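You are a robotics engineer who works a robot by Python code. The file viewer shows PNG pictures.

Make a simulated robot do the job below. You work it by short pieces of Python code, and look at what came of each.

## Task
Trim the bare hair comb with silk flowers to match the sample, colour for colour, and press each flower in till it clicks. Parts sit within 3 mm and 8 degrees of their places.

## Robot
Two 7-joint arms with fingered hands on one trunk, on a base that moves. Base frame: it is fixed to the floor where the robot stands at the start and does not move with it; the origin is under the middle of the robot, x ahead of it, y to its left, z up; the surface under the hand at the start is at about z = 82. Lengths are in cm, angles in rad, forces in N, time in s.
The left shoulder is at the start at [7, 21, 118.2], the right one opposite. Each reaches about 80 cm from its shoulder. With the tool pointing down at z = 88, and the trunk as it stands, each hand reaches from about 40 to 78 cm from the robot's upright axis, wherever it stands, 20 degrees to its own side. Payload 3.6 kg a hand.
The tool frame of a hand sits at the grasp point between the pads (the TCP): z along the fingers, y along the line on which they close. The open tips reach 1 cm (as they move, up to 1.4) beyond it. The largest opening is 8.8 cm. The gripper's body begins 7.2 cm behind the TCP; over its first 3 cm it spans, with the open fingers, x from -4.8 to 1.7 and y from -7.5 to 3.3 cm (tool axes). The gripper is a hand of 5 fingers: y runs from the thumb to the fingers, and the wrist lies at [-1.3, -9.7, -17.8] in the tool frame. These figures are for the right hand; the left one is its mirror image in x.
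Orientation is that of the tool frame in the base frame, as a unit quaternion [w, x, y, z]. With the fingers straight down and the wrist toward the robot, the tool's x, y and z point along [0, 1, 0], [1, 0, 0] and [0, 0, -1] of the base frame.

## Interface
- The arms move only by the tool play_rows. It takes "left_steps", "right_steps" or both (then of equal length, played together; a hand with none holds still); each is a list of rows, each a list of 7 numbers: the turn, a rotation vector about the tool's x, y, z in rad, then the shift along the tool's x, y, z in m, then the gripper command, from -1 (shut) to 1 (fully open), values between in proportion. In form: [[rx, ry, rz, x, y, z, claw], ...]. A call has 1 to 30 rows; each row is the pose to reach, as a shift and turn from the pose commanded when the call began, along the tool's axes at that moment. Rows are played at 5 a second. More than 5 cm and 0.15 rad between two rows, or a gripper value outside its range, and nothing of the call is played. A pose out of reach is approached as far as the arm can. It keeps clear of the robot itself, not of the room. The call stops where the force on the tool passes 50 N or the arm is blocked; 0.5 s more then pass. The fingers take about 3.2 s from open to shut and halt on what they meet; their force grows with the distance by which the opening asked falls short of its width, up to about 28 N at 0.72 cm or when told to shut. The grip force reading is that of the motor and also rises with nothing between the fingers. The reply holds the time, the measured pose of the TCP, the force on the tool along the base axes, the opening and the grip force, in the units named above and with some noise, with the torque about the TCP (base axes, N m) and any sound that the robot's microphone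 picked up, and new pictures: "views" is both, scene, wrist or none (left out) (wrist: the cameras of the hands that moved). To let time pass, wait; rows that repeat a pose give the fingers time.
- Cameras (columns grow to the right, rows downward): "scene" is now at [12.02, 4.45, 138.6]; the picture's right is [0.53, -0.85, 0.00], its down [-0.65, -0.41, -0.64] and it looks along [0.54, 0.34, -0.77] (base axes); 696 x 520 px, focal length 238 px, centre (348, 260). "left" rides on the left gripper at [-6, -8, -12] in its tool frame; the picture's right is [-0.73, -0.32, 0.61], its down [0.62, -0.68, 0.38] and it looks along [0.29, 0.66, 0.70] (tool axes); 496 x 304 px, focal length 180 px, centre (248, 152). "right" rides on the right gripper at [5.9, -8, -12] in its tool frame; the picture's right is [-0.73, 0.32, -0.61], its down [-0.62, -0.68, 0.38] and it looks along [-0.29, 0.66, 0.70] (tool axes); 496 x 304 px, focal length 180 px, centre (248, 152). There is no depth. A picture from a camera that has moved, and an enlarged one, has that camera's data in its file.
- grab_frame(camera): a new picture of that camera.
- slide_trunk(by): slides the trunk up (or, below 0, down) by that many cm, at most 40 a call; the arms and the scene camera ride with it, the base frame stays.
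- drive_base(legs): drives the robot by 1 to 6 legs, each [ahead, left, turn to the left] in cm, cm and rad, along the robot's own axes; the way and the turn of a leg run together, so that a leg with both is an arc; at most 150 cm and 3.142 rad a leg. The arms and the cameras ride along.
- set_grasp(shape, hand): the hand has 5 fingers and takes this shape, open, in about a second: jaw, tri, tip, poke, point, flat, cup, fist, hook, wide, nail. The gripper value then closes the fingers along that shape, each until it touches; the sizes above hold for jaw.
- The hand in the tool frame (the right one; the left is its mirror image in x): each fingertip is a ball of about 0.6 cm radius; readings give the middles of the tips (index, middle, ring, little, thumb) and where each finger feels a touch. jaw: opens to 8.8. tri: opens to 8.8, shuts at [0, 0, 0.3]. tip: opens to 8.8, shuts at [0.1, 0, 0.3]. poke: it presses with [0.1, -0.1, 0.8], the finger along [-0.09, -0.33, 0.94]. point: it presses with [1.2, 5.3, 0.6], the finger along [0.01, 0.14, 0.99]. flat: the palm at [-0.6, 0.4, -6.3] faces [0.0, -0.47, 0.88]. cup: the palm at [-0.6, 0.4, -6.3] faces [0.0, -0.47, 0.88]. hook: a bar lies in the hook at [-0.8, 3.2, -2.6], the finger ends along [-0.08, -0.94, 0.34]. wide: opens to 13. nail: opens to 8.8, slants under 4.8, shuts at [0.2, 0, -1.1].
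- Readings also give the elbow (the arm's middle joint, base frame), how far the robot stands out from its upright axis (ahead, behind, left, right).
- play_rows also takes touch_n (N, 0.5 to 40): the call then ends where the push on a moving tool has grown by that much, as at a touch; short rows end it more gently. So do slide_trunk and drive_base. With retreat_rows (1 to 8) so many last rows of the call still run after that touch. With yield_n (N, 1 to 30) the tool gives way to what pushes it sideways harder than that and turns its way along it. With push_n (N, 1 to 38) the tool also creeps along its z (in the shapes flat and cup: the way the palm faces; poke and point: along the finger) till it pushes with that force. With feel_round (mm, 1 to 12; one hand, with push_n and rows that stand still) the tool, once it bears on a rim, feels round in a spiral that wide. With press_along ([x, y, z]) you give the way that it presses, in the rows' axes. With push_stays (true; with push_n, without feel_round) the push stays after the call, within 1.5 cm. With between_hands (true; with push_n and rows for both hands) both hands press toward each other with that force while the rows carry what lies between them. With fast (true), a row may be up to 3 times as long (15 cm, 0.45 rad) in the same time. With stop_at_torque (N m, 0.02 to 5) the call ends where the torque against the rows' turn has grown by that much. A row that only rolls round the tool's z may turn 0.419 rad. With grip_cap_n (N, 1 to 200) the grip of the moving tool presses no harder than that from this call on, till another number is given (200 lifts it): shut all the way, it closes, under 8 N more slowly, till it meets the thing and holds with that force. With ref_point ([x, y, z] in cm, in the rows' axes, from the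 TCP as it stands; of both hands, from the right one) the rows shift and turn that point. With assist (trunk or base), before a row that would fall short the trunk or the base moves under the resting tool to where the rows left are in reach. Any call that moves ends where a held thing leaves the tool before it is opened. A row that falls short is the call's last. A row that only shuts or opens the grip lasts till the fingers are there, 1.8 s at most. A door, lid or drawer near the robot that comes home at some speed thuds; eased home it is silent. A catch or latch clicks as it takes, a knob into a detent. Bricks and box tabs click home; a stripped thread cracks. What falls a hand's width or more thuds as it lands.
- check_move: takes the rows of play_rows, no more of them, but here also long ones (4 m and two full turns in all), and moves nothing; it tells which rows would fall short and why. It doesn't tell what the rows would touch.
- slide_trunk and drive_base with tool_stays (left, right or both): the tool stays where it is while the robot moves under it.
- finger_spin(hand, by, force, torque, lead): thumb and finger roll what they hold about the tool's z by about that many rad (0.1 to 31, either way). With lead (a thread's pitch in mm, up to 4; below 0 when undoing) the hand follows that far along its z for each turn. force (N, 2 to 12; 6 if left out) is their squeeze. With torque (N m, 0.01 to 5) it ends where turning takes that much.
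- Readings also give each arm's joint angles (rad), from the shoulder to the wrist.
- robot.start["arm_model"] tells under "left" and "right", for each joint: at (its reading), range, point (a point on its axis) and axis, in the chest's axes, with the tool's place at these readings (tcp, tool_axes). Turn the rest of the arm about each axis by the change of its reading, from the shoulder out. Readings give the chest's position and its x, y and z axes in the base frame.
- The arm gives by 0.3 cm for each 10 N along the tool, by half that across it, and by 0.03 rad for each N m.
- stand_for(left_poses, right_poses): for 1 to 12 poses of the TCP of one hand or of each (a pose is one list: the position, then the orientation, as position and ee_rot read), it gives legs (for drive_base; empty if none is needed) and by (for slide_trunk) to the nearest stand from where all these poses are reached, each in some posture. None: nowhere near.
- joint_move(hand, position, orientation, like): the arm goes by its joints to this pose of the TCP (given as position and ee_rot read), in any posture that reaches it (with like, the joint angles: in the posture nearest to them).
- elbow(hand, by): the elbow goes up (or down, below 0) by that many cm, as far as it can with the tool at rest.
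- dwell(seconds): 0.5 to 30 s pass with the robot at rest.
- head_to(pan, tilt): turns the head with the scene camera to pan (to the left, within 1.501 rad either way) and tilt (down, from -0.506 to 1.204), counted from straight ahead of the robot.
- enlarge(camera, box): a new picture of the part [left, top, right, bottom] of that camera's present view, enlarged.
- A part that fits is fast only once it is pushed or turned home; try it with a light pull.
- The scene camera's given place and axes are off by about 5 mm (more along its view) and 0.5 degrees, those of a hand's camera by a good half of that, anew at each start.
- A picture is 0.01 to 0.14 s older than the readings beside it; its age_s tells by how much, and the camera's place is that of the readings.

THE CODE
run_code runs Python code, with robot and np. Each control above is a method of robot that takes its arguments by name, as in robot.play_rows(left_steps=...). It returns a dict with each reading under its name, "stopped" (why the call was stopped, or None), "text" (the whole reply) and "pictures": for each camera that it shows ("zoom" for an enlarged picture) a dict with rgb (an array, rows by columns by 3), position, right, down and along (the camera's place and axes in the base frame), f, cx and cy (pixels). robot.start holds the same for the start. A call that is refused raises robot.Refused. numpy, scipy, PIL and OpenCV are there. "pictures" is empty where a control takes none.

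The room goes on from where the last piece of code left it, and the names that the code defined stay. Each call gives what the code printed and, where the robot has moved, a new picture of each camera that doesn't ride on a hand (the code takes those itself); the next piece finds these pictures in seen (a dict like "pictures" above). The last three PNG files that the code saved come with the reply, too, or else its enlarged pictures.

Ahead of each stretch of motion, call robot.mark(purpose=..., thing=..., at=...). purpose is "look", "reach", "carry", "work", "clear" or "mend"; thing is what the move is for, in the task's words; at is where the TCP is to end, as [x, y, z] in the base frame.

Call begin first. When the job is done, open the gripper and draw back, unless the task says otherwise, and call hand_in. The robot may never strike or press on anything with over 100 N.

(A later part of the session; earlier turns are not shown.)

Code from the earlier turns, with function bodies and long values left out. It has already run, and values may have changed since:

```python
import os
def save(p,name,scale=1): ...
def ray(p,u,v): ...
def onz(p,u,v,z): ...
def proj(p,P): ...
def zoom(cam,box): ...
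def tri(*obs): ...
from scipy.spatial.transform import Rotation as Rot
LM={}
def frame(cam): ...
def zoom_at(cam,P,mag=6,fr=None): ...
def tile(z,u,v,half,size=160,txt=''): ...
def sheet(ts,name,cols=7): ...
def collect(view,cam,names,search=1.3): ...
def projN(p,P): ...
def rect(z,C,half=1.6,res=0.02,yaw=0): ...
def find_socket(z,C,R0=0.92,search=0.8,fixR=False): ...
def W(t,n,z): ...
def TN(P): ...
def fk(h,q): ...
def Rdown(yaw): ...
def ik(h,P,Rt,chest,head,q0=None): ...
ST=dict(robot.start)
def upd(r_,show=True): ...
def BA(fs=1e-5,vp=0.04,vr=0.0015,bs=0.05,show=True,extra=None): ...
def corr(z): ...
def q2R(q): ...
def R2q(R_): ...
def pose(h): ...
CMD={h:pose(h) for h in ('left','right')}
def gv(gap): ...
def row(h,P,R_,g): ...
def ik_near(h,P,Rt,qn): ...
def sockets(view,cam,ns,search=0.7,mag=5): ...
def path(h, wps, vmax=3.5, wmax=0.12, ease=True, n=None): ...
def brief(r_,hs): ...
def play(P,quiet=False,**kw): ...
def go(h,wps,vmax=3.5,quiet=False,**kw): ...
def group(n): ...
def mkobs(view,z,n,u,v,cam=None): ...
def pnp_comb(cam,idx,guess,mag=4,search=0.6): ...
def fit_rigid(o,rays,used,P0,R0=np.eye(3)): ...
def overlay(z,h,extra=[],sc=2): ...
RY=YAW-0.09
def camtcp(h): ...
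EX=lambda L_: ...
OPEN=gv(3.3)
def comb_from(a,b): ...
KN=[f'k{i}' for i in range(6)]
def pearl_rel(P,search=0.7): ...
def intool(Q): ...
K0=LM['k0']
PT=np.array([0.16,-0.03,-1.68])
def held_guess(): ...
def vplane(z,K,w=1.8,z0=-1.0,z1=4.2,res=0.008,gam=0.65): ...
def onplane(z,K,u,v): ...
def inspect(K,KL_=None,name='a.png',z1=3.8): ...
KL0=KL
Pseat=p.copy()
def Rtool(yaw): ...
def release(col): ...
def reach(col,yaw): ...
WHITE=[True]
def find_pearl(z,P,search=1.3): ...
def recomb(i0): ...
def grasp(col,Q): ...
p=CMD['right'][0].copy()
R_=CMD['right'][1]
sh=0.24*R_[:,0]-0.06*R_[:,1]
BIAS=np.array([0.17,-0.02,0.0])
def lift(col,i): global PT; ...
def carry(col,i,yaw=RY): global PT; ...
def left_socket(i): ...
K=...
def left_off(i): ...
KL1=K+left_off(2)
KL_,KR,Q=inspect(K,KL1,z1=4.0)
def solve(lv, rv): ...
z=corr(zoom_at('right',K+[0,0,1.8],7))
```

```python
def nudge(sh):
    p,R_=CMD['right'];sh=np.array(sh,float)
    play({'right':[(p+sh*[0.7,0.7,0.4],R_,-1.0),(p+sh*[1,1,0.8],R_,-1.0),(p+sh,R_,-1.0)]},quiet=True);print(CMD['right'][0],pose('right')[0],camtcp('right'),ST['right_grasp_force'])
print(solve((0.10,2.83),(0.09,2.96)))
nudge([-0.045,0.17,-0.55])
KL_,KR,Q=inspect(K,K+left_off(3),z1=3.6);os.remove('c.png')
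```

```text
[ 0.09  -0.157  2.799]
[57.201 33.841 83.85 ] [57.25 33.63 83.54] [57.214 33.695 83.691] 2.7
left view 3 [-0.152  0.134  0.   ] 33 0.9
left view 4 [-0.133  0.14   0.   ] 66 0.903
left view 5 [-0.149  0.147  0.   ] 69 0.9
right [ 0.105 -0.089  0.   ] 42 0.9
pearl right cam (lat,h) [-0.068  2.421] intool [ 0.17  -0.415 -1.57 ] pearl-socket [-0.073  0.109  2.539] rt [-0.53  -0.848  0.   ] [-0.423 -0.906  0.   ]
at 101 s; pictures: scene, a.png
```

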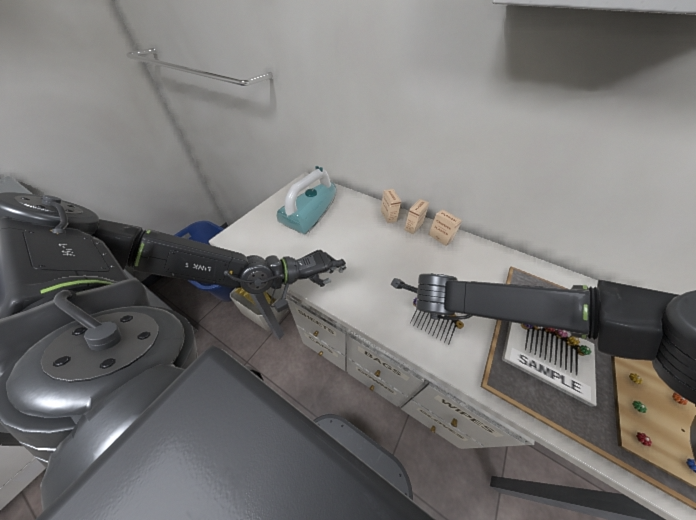

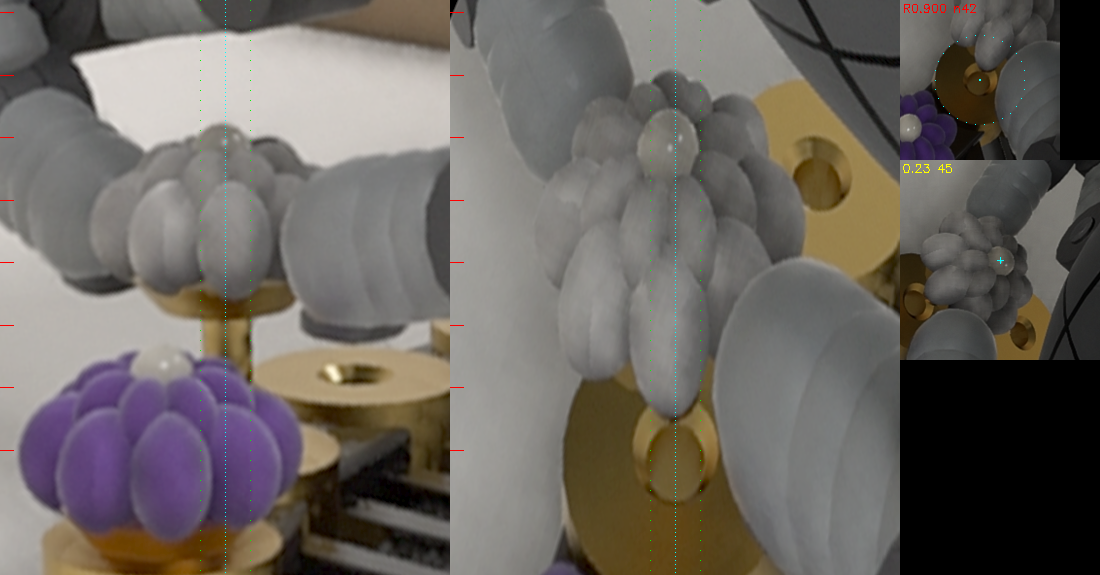

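```python
def heard(r_): return [l_ for l_ in r_['text'].split('\n') if l_.startswith('heard')]
def insert(col,i,dxy,depth):
    p,R_=CMD['right'];p=p+[dxy[0],dxy[1],0]
    robot.mark(purpose='work',thing=col+' silk flower',at=[float(p[0]),float(p[1]),float(p[2]-depth)])
    r_=play({'right':[(p-[0,0,z_],R_,-1.0) for z_ in np.linspace(0.1,depth,9)]},touch_n=5);print(CMD['right'][0],camtcp('right'))
    return any('snap' in h_ or 'click' in h_ for h_ in heard(r_))
def pull(i):
    global Pseat
    K=LM[KN[i]];p,R_=CMD['right'];Pseat=p.copy()
    zA=corr(zoom_at('left',K+[0,0,0.5],5))
    r_=play({'right':[(Pseat+[0,0,z_],R_,-1.0) for z_ in (0.25,0.55)]},quiet=True);print(heard(r_),ST['right_grasp_force'])
    zB=corr(zoom_at('left',K+[0,0,0.5],5))
    save(np.hstack([vplane(z_,KL_,w=2.6,z0=-2.5,z1=2.5,res=0.01)[0] for z_ in (zA,zB)]),'a.png')
    save(zoom_at('right',K+[0,0,0.5],3.5),'b.png',1.5)
if insert('white',1,[0.03,-0.04],1.24): pull(1)
else: inspect(K,KL_,z1=3.2)
```

```text
time: 102.7
right_position: [57.34, 33.65, 82.44]
right_ee_rot: [0.009, 0.634, 0.774, 0.007]
right_wrist_force: [-0.5, -0.2, 2.2]
right_wrist_torque: [0.01, -0.01, 0.01]
right_finger_gap: 1.58
right_grasp_force: 2.6
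right_fingertips: [[0.33, 1.02, -1.06], [-0.69, -0.27, -4.49], [-2.12, -0.56, -5.07], [-3.09, -0.62, -5.58], [0.21, -2.04, -1.18]]
right_touch: [[0.33, 0.63, -1.01], -, -, -, [0.18, -1.56, -1.11]]
right joints allow a turn about the tool's z of: [1.222, -1.222]
[57.231 33.801 82.61 ] [57.304 33.695 82.571]
right [ 0.213 -0.05   0.   ] 33 0.93
pearl right cam (lat,h) [-0.037  1.338] intool [ 0.159 -0.38  -1.569] pearl-socket [-0.055  0.065  1.419] rt [-0.529 -0.849  0.   ] [-0.419 -0.908  0.   ]
at 103 s; pictures: scene, a.png
```

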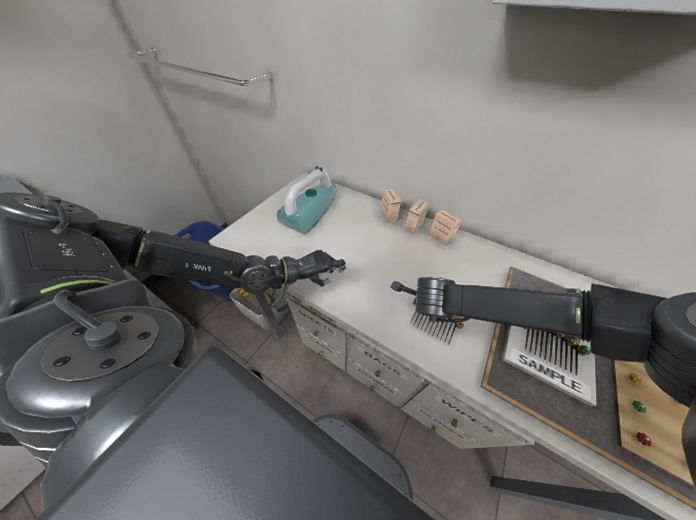

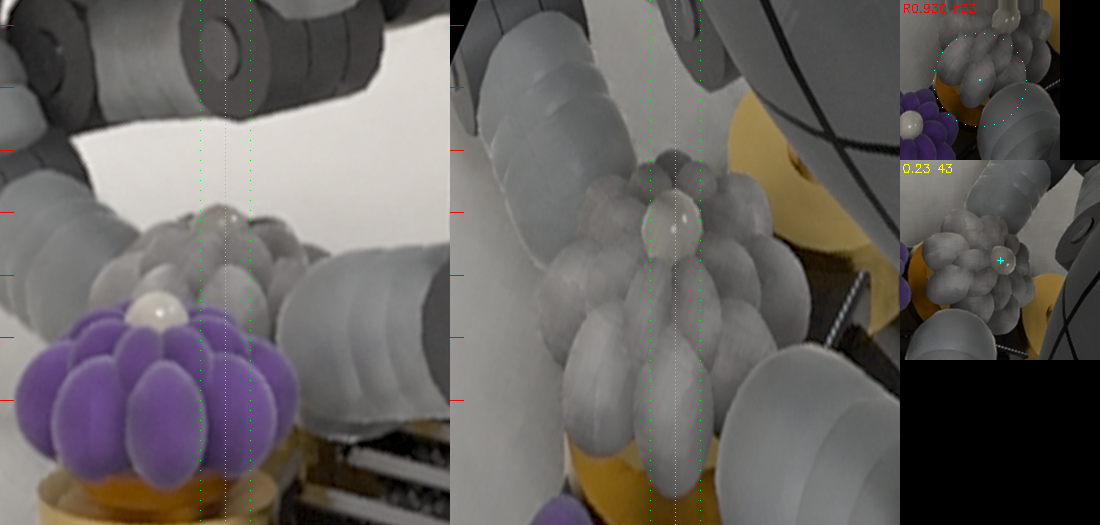

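```python
def more(d=0.2):
    p,R_=CMD['right'];r_=play({'right':[(p-[0,0,d*k/3],R_,-1.0) for k in (1,2,3)]},touch_n=7)
    return any('snap' in h_ or 'click' in h_ for h_ in heard(r_))
if more(): pull(1)
else: inspect(K,KL_,z1=3.2)
```

```text
time: 103.9
right_position: [57.3, 33.56, 82.26]
right_ee_rot: [0.009, 0.634, 0.774, 0.007]
right_wrist_force: [-1.0, -0.8, 3.3]
right_wrist_torque: [0.0, 0.01, 0.0]
right_finger_gap: 1.55
right_grasp_force: 5.1
right_fingertips: [[0.16, 1.01, -1.0], [-0.69, -0.29, -4.61], [-2.08, -0.53, -5.23], [-3.14, -0.55, -5.68], [0.13, -1.87, -1.16]]
right_touch: [[0.33, 0.67, -0.96], -, -, -, [0.22, -1.34, -1.21]]
right joints allow a turn about the tool's z of: [1.222, -1.222]
heard: snap
[] 2.7
at 105 s; pictures: scene, a.png, b.png
```

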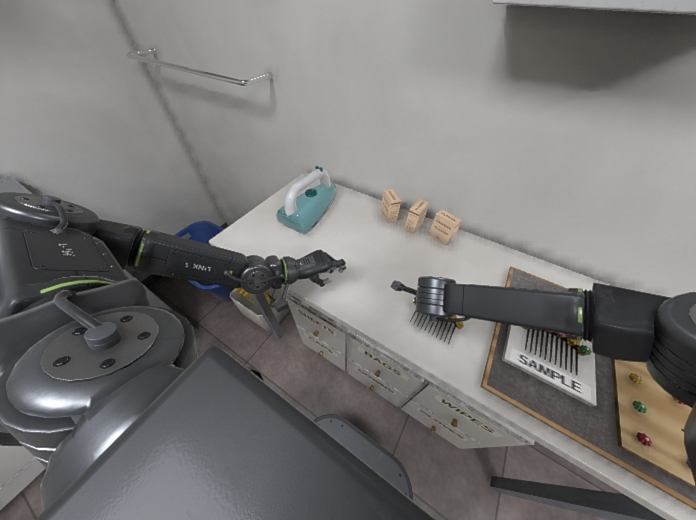

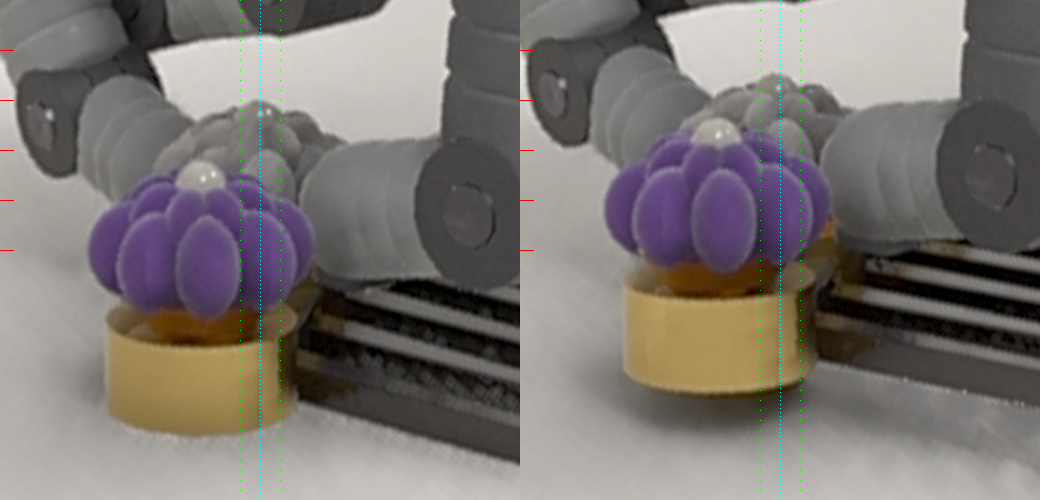

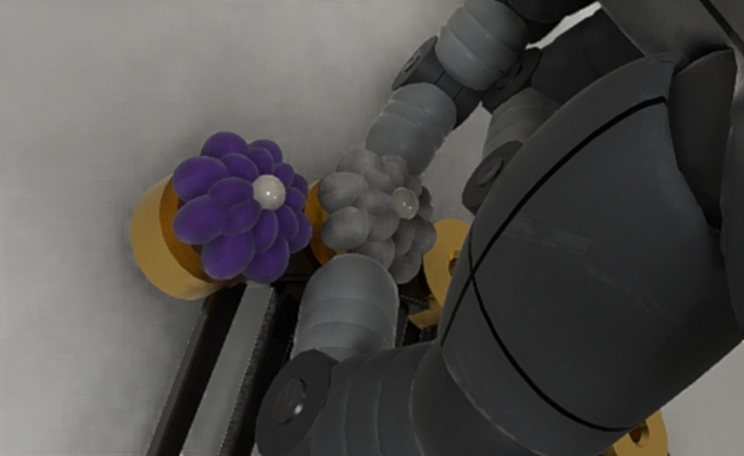

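```python
def grasp(col,Q):
    p,R_=CMD['right'];sh=Q-camtcp('right')-0.18*R_[:,0]-0.05*R_[:,1];sh[2]=0;print('shift',sh);assert np.linalg.norm(sh)<0.6
    G=p+0.7*sh;G[2]=0
    play({'right':[(G+[0,0,z_],R_,OPEN) for z_ in (85.0,84.4,84.0)]},quiet=True)
    Q,z,uv,t0=pearl_rel(LM['f_'+col],0.5);sh=Q-camtcp('right')-0.18*R_[:,0]-0.05*R_[:,1];sh[2]=0;print('low',pose('right')[0],intool(Q),sh);assert np.linalg.norm(sh)<0.5
    G=G+0.7*sh
    r_=play({'right':[(G+[0,0,84.0],R_,OPEN)]*7},quiet=True,push_n=3)
    Q,z,uv,t0=pearl_rel(LM['f_'+col],0.5);print('down',pose('right')[0],r_.get('right_touch'),ST['right_wrist_force'],intool(Q))
    save(overlay(z,'right',[Q]),'b.png')
    assert abs(intool(Q)[0]-0.18)<0.15 and abs(intool(Q)[1])<0.35 and pose('right')[0][2]<83.65
    r_=play({'right':[(*CMD['right'],-1.0)]*4},push_n=2,grip_cap_n=5)
    Q,z,uv,t1=pearl_rel(LM['f_'+col],0.5);print('gripped',intool(Q));save(overlay(z,'right',[Q]),'b.png')
    return abs(intool(Q)[0]-0.2)<0.17 and ST['right_finger_gap']>1.2
Pseat=Pseat+[0,0,0.08]
release('white');WHITE[0]=False;Q=reach('red',RY);sheet(recomb(2),'c.png',4);ok=grasp('red',Q);print(ok)
```

```text
released 3.41 None []
pearl [-0.052  0.095  0.   ] intool [ 0.348 -0.106  0.497] [62.682 -9.957 85.5  ] [ 62.66 -10.07  85.6 ] [ 62.664 -10.055  85.561]
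scene k2 [0.052 0.024 0.   ] 0.908 67
scene k3 [0.004 0.018 0.   ] 0.905 67
scene k4 [-0.044  0.012  0.   ] 0.904 75
scene k5 [-0.096  0.027  0.   ] 0.898 84
shift [-0.175  0.134  0.   ]
low [ 62.6  -10.    83.94] [ 0.102  0.022 -1.129] [-0.035 -0.083  0.   ]
down [ 62.59 -10.07  83.41] [[0.31, 2.1, -0.42], None, None, None, [0.09, -2.31, -0.52]] [0.5, -1.5, 3.4] [ 0.219  0.064 -1.675]
time: 116.3
right_position: [62.58, -10.08, 83.41]
right_ee_rot: [0.008, 0.634, 0.774, 0.007]
right_wrist_force: [0.7, -0.2, 1.9]
right_mean force: [0.88, -0.23, 1.5]
right_wrist_torque: [0.0, 0.01, 0.01]
right_finger_gap: 1.63
right_grasp_force: 4.8
right_fingertips: [[0.27, 1.35, -1.02], [-0.7, -0.31, -4.7], [-2.08, -0.54, -5.23], [-3.06, -0.57, -5.76], [0.18, -1.6, -1.21]]
right_touch: [[0.28, 0.95, -0.85], -, -, -, [0.15, -1.06, -1.15]]
right joints allow a turn about the tool's z of: [2.443, -0.175]
gripped [ 0.248 -0.057 -1.681]
True
at 116 s; pictures: scene, a.png, c.png, b.png
```

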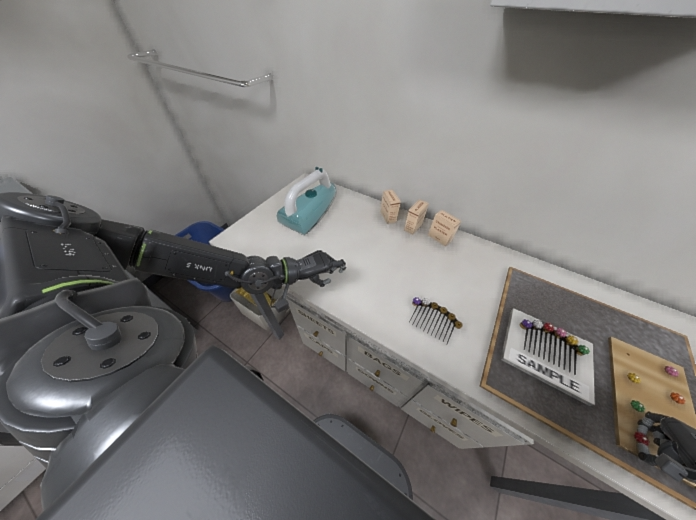

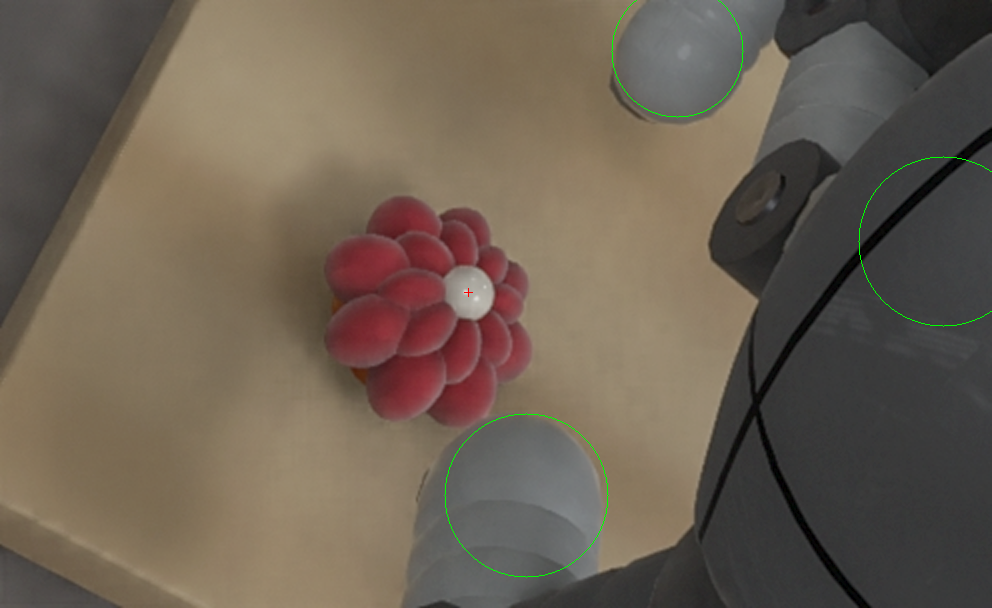

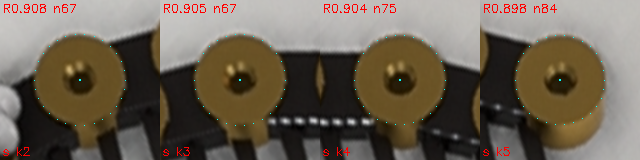

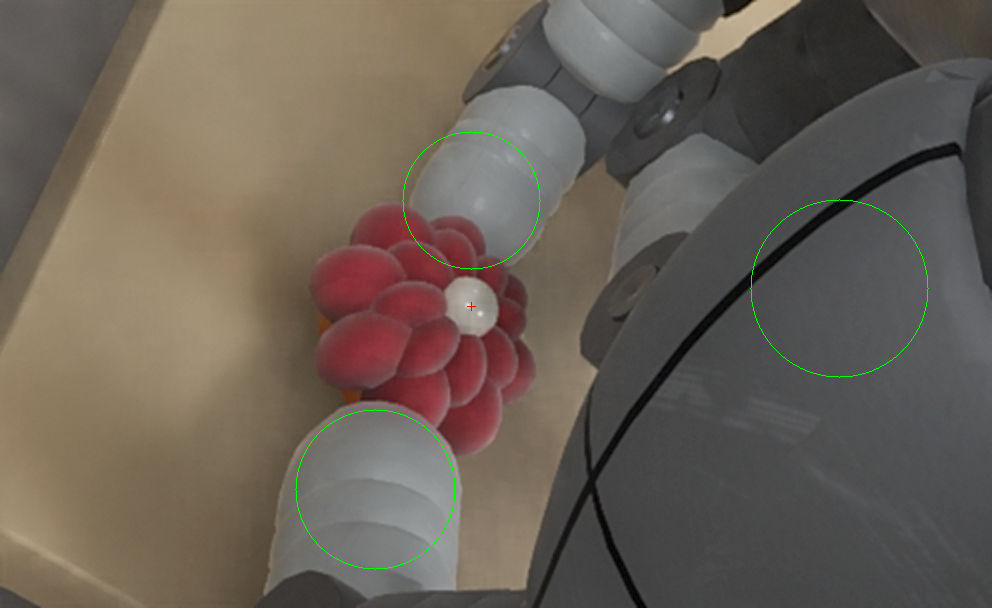

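```python
BIAS=np.array([0.08,0.06,0.0])
if lift('red',2):
    carry('red',2);K=LM['k2'];KL_,KR,Q=inspect(K,K+left_off(3),z1=4.0);os.remove('c.png')
```

```text
time: 117.8
right_position: [62.5, -10.04, 86.34]
right_ee_rot: [0.009, 0.634, 0.774, 0.007]
right_wrist_force: [-0.3, 0.2, 0.8]
right_wrist_torque: [-0.01, 0.02, 0.02]
right_finger_gap: 1.57
right_grasp_force: 4.6
right_fingertips: [[0.15, 1.23, -0.97], [-0.76, -0.23, -4.79], [-2.02, -0.43, -5.39], [-3.12, -0.63, -5.84], [0.18, -1.6, -1.21]]
right_touch: [[0.31, 1.02, -1.01], -, -, -, [0.23, -1.1, -1.29]]
right joints allow a turn about the tool's z of: [1.396, -0.175]
pearl in tool [ 0.247 -0.055 -1.681] [ 0.308 -0.122 -1.683]
[58.321 31.493 84.4  ] [58.24 31.6  84.38] [58.178 31.621 84.413] 4.7
left view 3 [-0.145  0.135  0.   ] 73 0.904
left view 4 [-0.143  0.148  0.   ] 75 0.901
left view 5 [-0.153  0.161  0.   ] 71 0.9
right [-0.006 -0.048  0.   ] 55 0.9
pearl right cam (lat,h) [-0.152  3.29 ] intool [ 0.246 -0.101 -1.683] pearl-socket [-0.025  0.174  3.384] rt [-0.554 -0.833  0.   ] [-0.395 -0.919  0.   ]
at 122 s; pictures: scene, b.png, a.png
```

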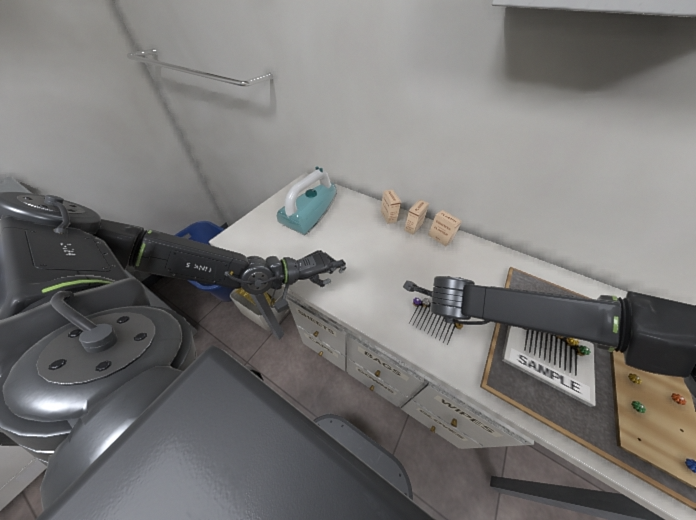

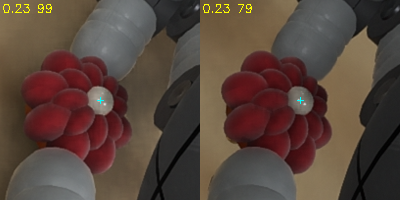

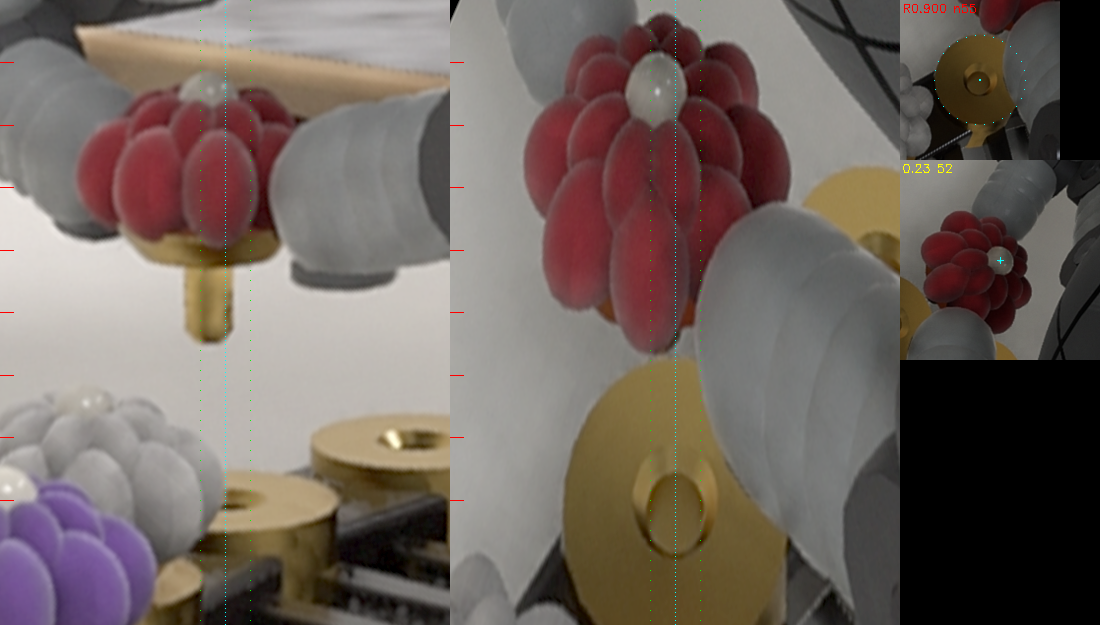

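```python
nudge([-0.07,-0.11,-0.9])
KL_,KR,Q=inspect(K,K+left_off(3),z1=3.6);os.remove('c.png')
```

```text
[58.251 31.383 83.5  ] [58.11 31.31 83.46] [58.198 31.381 83.543] 4.9
left view 3 [-0.144  0.134  0.   ] 74 0.903
left view 4 [-0.144  0.151  0.   ] 69 0.904
left view 5 [-0.154  0.156  0.   ] 70 0.9
right [-0.377  0.333  0.   ] 22 0.9
pearl right cam (lat,h) [0.243 3.063] intool [ 0.257 -0.059 -1.682] pearl-socket [ 0.405 -0.428  2.514] rt [-0.554 -0.833  0.   ] [-0.353 -0.936  0.   ]
at 123 s; pictures: scene, a.png
```

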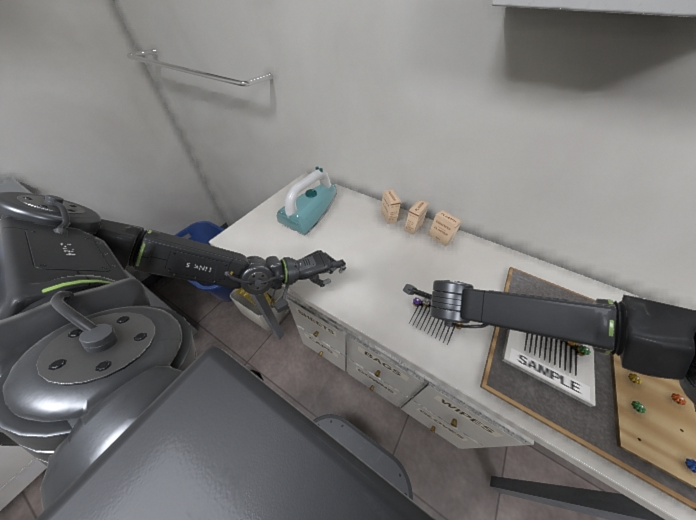

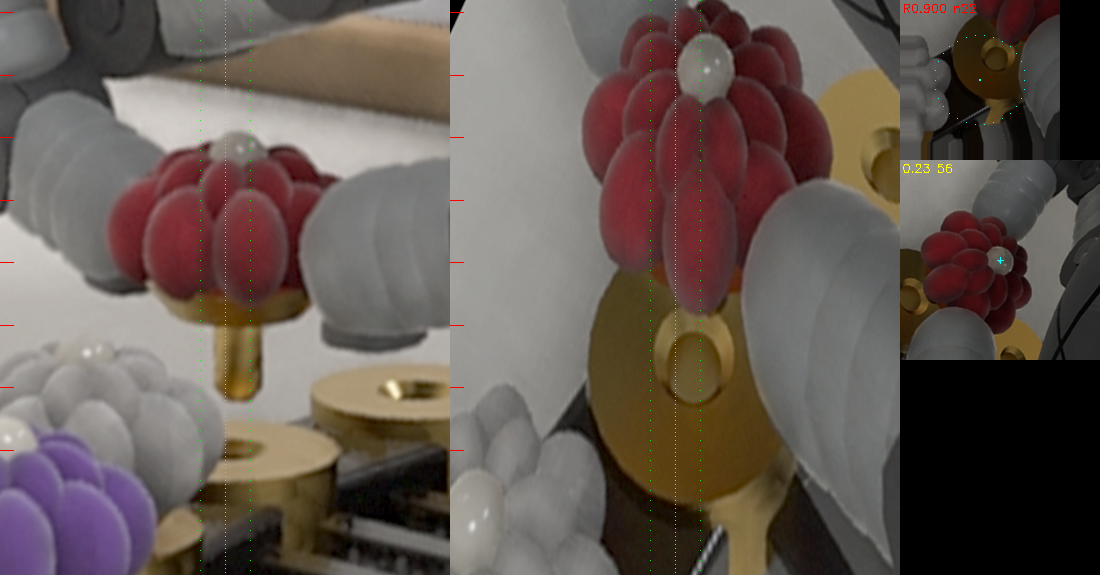

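```python
def gold(z):
    im=z['rgb'].astype(float);g=(im[...,0]-im[...,2])/(im[...,0]+6);hue=(im[...,1]-im[...,2])/(im[...,0]-im[...,2]+1)
    m=np.clip((g-0.15)/0.35,0,1)*(hue>0.3)*(hue<0.95);return dict(z,rgb=np.repeat((m**2*120)[...,None],3,2).astype('u1'))
def inspect(K,KL_=None,name='a.png',z1=3.8,KR0=None):
    zl_=corr(zoom_at('left',K+[0,0,1.3],7));zr_=corr(zoom_at('right',K+[0,0,1.2],5))
    if KL_ is None: KL_,R1,n1,ta=find_socket(zl_,K,0.9,0.5,True);print('left',KL_-K,n1)
    if KR0 is None: KR0=find_socket(gold(zr_),K,0.9,0.28,True)[0]
    KR,R2,n2,tb=find_socket(zr_,KR0,0.9,0.08,True);print('right',KR0-K,KR-K,n2,round(R2,3))
    i1,rl,*_=vplane(zl_,KL_,z1=z1);i2,rr,*_=vplane(zr_,KR,z1=z1)
    Q,z,uv,t3=pearl_rel(held_guess());print('pearl right cam (lat,h)',np.array(onplane(z,KR,*uv)),'intool',intool(Q),'pearl-socket',Q-KR,'rt',rl,rr)
    side=np.zeros((i1.shape[0],200,3),'u1');side[:160,:160]=tb;side[160:360]=t3
    save(np.hstack([i1,i2,side]),name);return KL_,KR,Q
KL_,KR,Q=inspect(K,KL_,z1=3.6)
```

```text
code60:3: RuntimeWarning: divide by zero encountered in divide
  im=z['rgb'].astype(float);g=(im[...,0]-im[...,2])/(im[...,0]+6);hue=(im[...,1]-im[...,2])/(im[...,0]-im[...,2]+1)
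code60:3: RuntimeWarning: invalid value encountered in divide
  im=z['rgb'].astype(float);g=(im[...,0]-im[...,2])/(im[...,0]+6);hue=(im[...,1]-im[...,2])/(im[...,0]-im[...,2]+1)
right [-0.072  0.027  0.   ] [0.032 0.051 0.   ] 13 0.9
pearl right cam (lat,h) [0.136 2.565] intool [ 0.258 -0.059 -1.682] pearl-socket [-0.004 -0.145  2.514] rt [-0.554 -0.833  0.   ] [-0.365 -0.931  0.   ]
at 123 s; pictures: a.png
```

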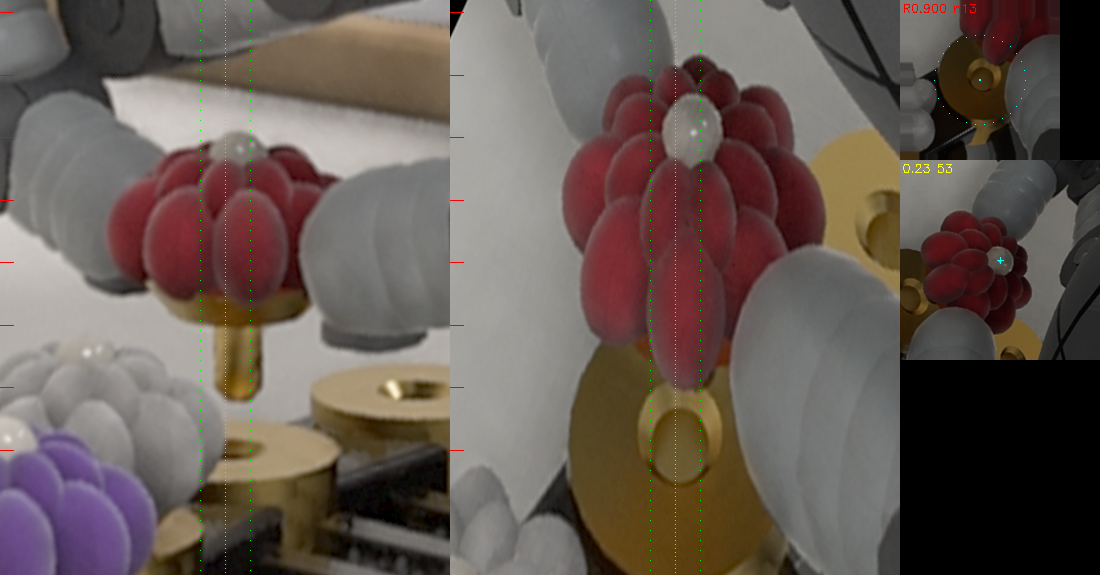

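```python
s_ok=insert('red',2,[0.0,0.08],1.33)
if not s_ok and pose('right')[0][2]<82.55 and ST['right_wrist_force'][2]<4: s_ok=more()
if s_ok: pull(2)
else: inspect(K,KL_,z1=3.2)
```

```text
time: 125.3
right_position: [58.31, 31.47, 82.27]
right_ee_rot: [0.004, 0.63, 0.776, 0.01]
right_wrist_force: [-0.1, -0.1, 4.2]
right_wrist_torque: [0.0, -0.03, -0.02]
right_finger_gap: 1.67
right_grasp_force: 5.2
right_fingertips: [[0.37, 1.23, -1.15], [-0.76, -0.23, -4.79], [-2.02, -0.43, -5.39], [-3.12, -0.63, -5.84], [0.18, -1.6, -1.21]]
right_touch: [[0.28, 0.98, -1.09], -, -, -, [0.25, -1.11, -1.19]]
right joints allow a turn about the tool's z of: [1.396, -1.222]
heard: snap
[58.251 31.463 82.17 ] [58.235 31.485 82.159]
[] 5.3
at 126 s; pictures: scene, a.png, b.png
```

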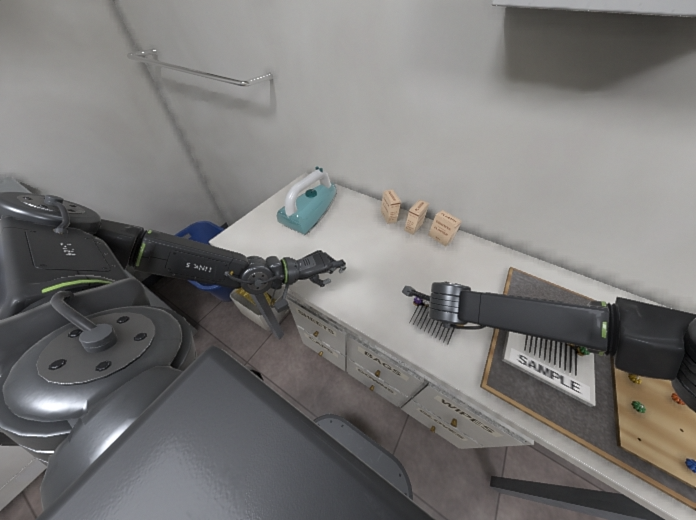

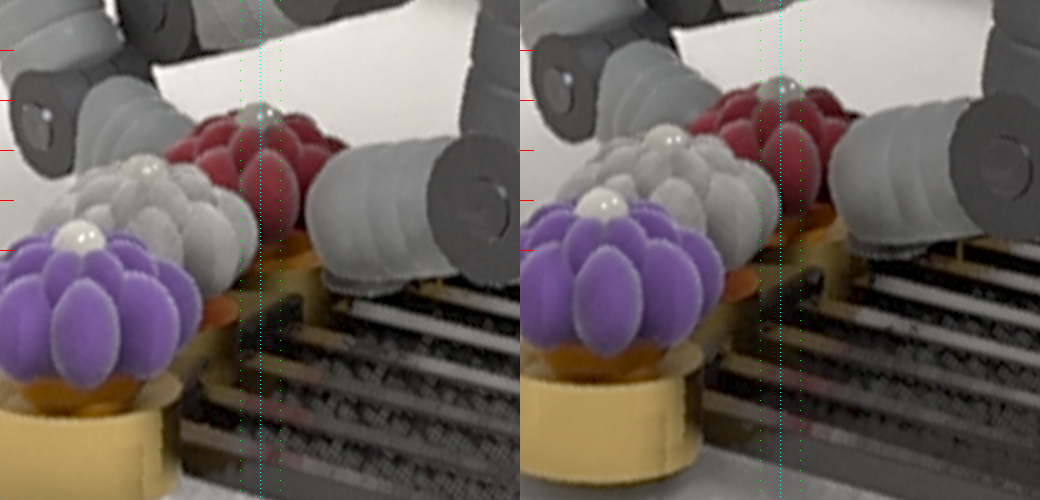

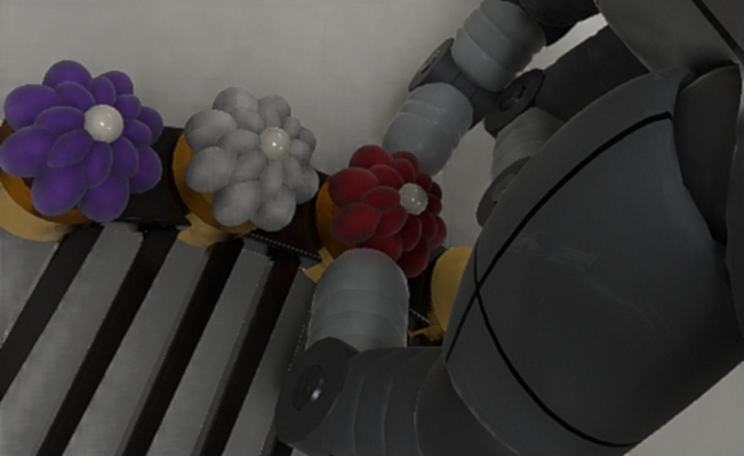

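```python
Pseat=Pseat+[0,0,0.1]
release('red');Q=reach('pink',RY-0.15);sheet(recomb(3),'c.png',3);ok=grasp('pink',Q);print(ok);os.remove('a.png')
```

```text
released 3.28 None []
pearl [-0.125 -0.014  0.   ] intool [ 0.078 -0.169  0.393] [ 81.938 -11.629  85.5  ] [ 81.92 -11.59  85.53] [ 81.869 -11.568  85.457]
scene k3 [-0.021 -0.045  0.   ] 0.906 72
scene k4 [-0.031 -0.038  0.   ] 0.904 73
scene k5 [-0.041 -0.037  0.   ] 0.898 86
shift [-0.205 -0.112  0.   ]
low [ 81.72 -11.71  83.94] [ 0.228  0.07  -1.242] [-0.009  0.047  0.   ]
down [ 81.78 -11.65  83.39] [[0.31, 1.98, -0.41], None, None, None, [0.02, -2.27, -0.49]] [1.5, -0.7, 4.5] [ 0.091  0.19  -1.545]
time: 139.0
right_position: [81.79, -11.63, 83.36]
right_ee_rot: [0.007, 0.689, 0.725, 0.008]
right_wrist_force: [0.5, -0.9, 2.8]
right_mean force: [1.34, -0.6, 2.6]
right_wrist_torque: [0.02, -0.04, 0.01]
right_finger_gap: 1.71
right_grasp_force: 5.2
right_fingertips: [[0.18, 1.45, -1.09], [-0.68, -0.21, -4.8], [-2.09, -0.47, -5.28], [-3.12, -0.6, -5.79], [0.23, -1.47, -1.12]]
right_touch: [[0.34, 0.92, -0.83], -, -, -, [0.14, -1.22, -1.16]]
right joints allow a turn about the tool's z of: [1.571, 0.0]
gripped [ 0.165  0.079 -1.592]
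True
at 139 s; pictures: scene, c.png, b.png
```

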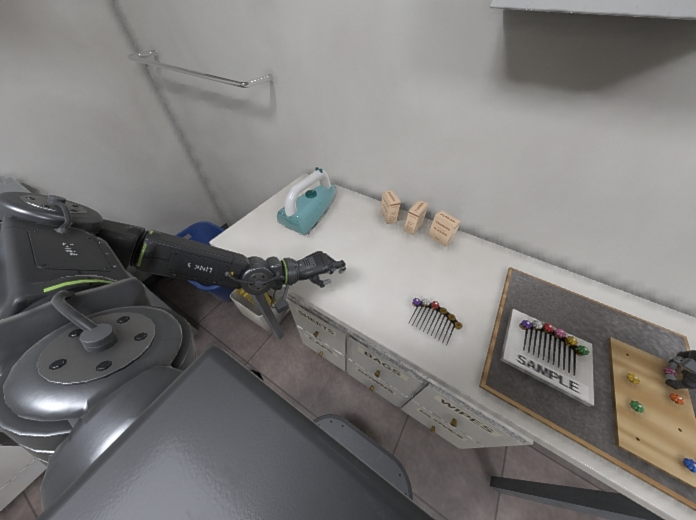

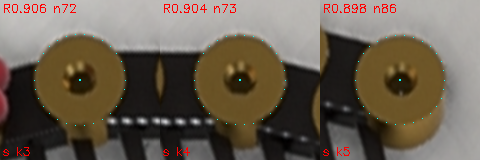

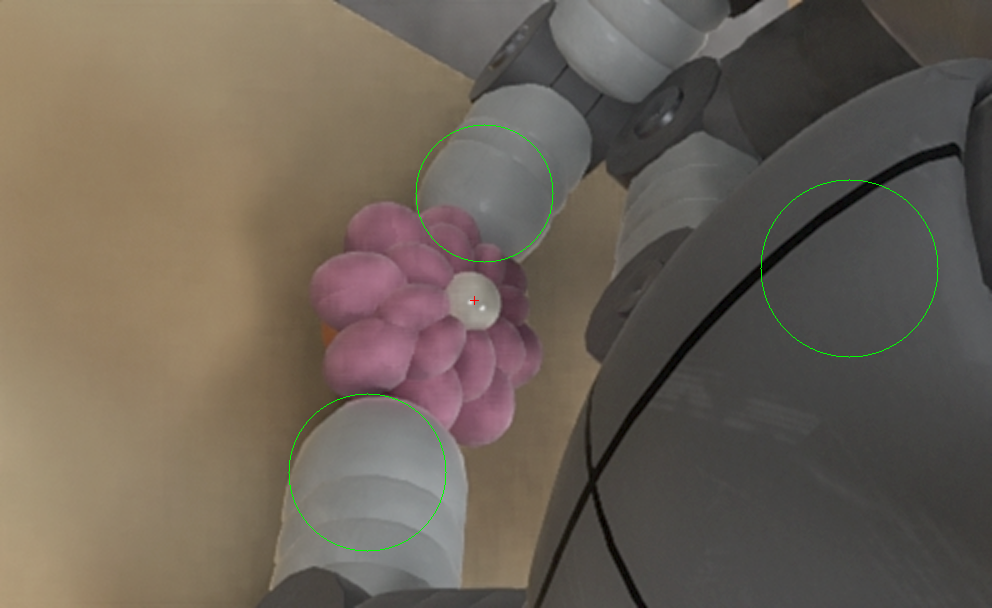

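```python
def best_socket(z,K):
    c=[find_socket(z,K+[dx,dy,0],0.9,0.08,True) for dx in (-.16,0,.16) for dy in (-.16,0,.16)]
    return max(c,key=lambda x:x[2])
def inspect(K,KL_=None,name='a.png',z1=3.8):
    zl_=corr(zoom_at('left',K+[0,0,1.3],7));zr_=corr(zoom_at('right',K+[0,0,1.2],5))
    if KL_ is None: KL_,R1,n1,ta=find_socket(zl_,K,0.9,0.5,True);print('left',KL_-K,n1)
    KR,R2,n2,tb=best_socket(zr_,K);print('right',KR-K,n2,round(R2,3))
    i1,rl,*_=vplane(zl_,KL_,z1=z1);i2,rr,*_=vplane(zr_,KR,z1=z1)
    Q,z,uv,t3=pearl_rel(held_guess());print('pearl right cam (lat,h)',np.array(onplane(z,KR,*uv)),'intool',intool(Q),'pearl-socket',Q-KR,'rt',rl,rr)
    side=np.zeros((i1.shape[0],200,3),'u1');side[:160,:160]=tb;side[160:360]=t3
    save(np.hstack([i1,i2,side]),name);return KL_,KR,Q
BIAS=np.array([0.05,0.02,0.0])
if lift('pink',3):
    carry('pink',3,RY-0.1);K=LM['k3'];KL_,KR,Q=inspect(K,z1=4.0)
```

```text
time: 140.5
right_position: [81.8, -11.75, 86.19]
right_ee_rot: [0.007, 0.689, 0.725, 0.008]
right_wrist_force: [0.4, -0.5, -0.4]
right_wrist_torque: [0.03, 0.02, 0.0]
right_finger_gap: 1.63
right_grasp_force: 4.6
right_fingertips: [[0.23, 1.38, -0.9], [-0.68, -0.21, -4.8], [-2.09, -0.47, -5.28], [-3.12, -0.6, -5.79], [0.23, -1.47, -1.12]]
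right_touch: [[0.19, 1.01, -0.97], -, -, -, [0.3, -1.07, -1.22]]
right joints allow a turn about the tool's z of: [1.571, 0.0]
pearl in tool [ 0.165  0.079 -1.592] [ 0.229  0.019 -1.593]
[58.737 29.109 84.4  ] [58.61 28.94 84.39] [58.569 28.874 84.512] 5.1
left [-0.146  0.141  0.   ] 64
right [ 0.083 -0.17   0.   ] 69 0.904
pearl right cam (lat,h) [0.139 3.189] intool [ 0.242 -0.018 -1.594] pearl-socket [-0.241 -0.026  3.396] rt [-0.589 -0.808  0.   ] [-0.467 -0.884  0.   ]
at 145 s; pictures: scene, b.png, a.png
```

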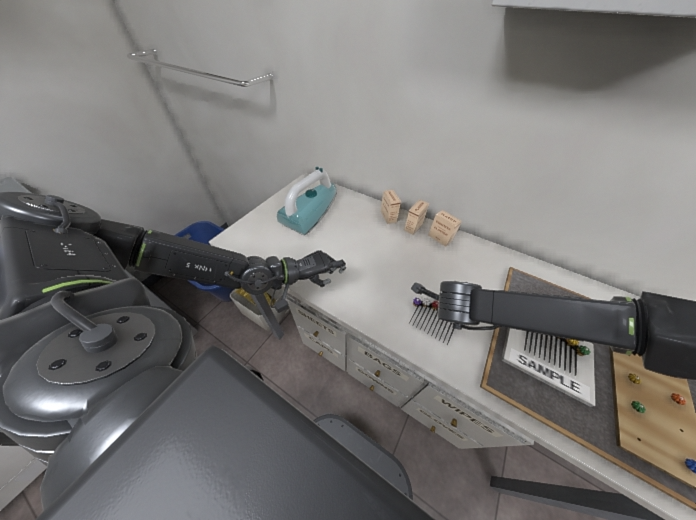

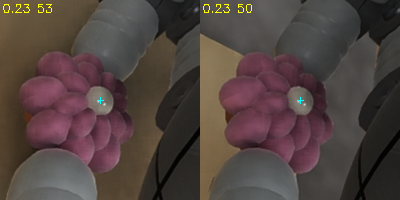

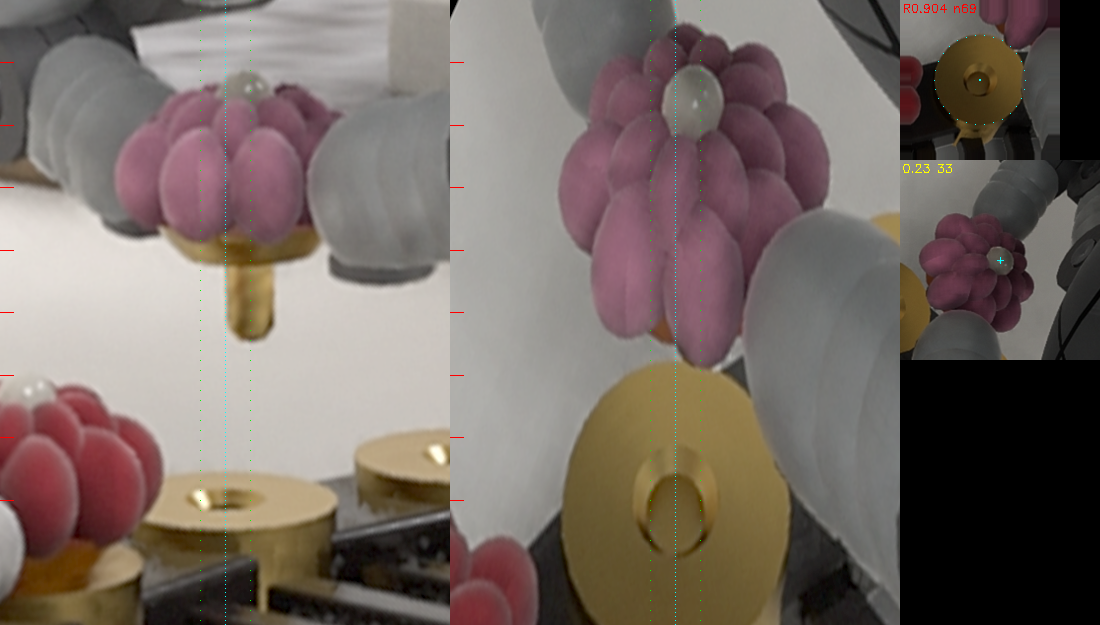

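```python
nudge([0.17,0.09,-0.9])
KL_,KR,Q=inspect(K,z1=3.6)
```

```text
[58.907 29.199 83.5  ] [58.77 29.05 83.46] [58.728 29.069 83.508] 5.5
left [-0.147  0.144  0.   ] 61
right [-0.031 -0.057  0.   ] 46 0.885
pearl right cam (lat,h) [-0.062  2.472] intool [ 0.201  0.038 -1.593] pearl-socket [0.098 0.017 2.393] rt [-0.589 -0.808  0.   ] [-0.486 -0.874  0.   ]
at 146 s; pictures: scene, a.png
```

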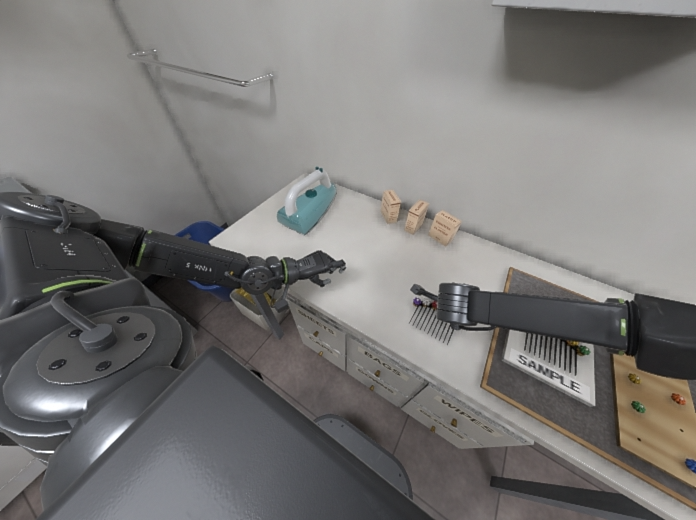

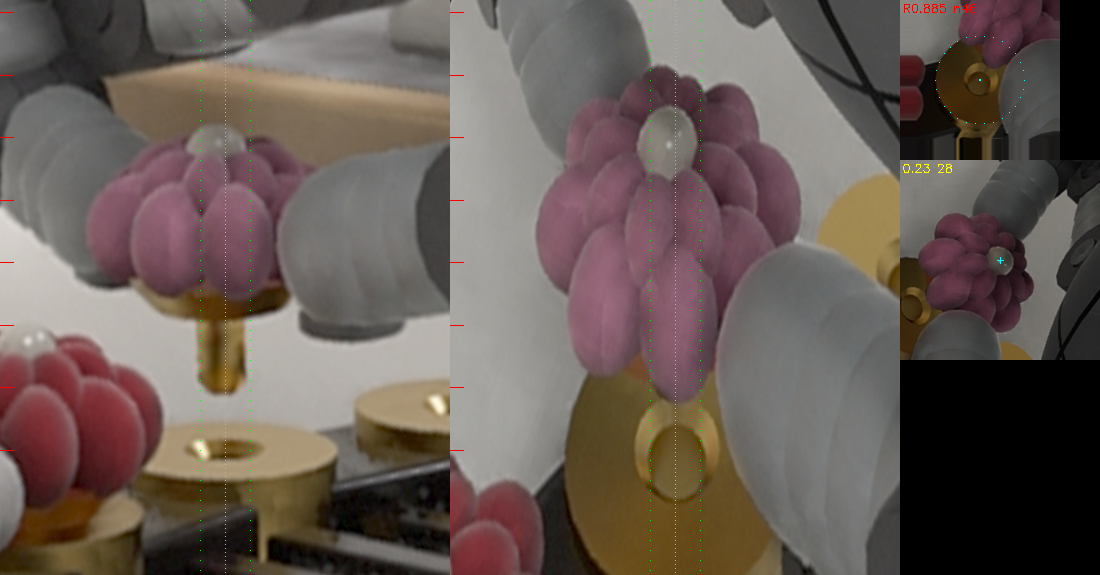

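```python
s_ok=insert('pink',3,[-0.02,-0.03],1.36)
if not s_ok and pose('right')[0][2]<82.55 and ST['right_wrist_force'][2]<4: s_ok=more()
if s_ok: pull(3)
else: inspect(K,KL_,z1=3.2)
```

```text
time: 148.5
right_position: [58.96, 29.17, 82.33]
right_ee_rot: [0.007, 0.671, 0.742, 0.006]
right_wrist_force: [-0.3, 0.1, 2.5]
right_wrist_torque: [0.01, -0.01, -0.01]
right_finger_gap: 1.64
right_grasp_force: 5.0
right_fingertips: [[0.18, 1.43, -1.09], [-0.68, -0.21, -4.8], [-2.15, -0.44, -5.49], [-3.12, -0.6, -5.79], [0.16, -1.44, -1.15]]
right_touch: [[0.29, 1.01, -1.15], -, -, -, [0.2, -1.09, -1.22]]
right joints allow a turn about the tool's z of: [1.396, -1.222]
heard: snap
[58.887 29.169 82.14 ] [58.834 29.066 82.332]
[] 5.1
at 149 s; pictures: scene, a.png, b.png
```

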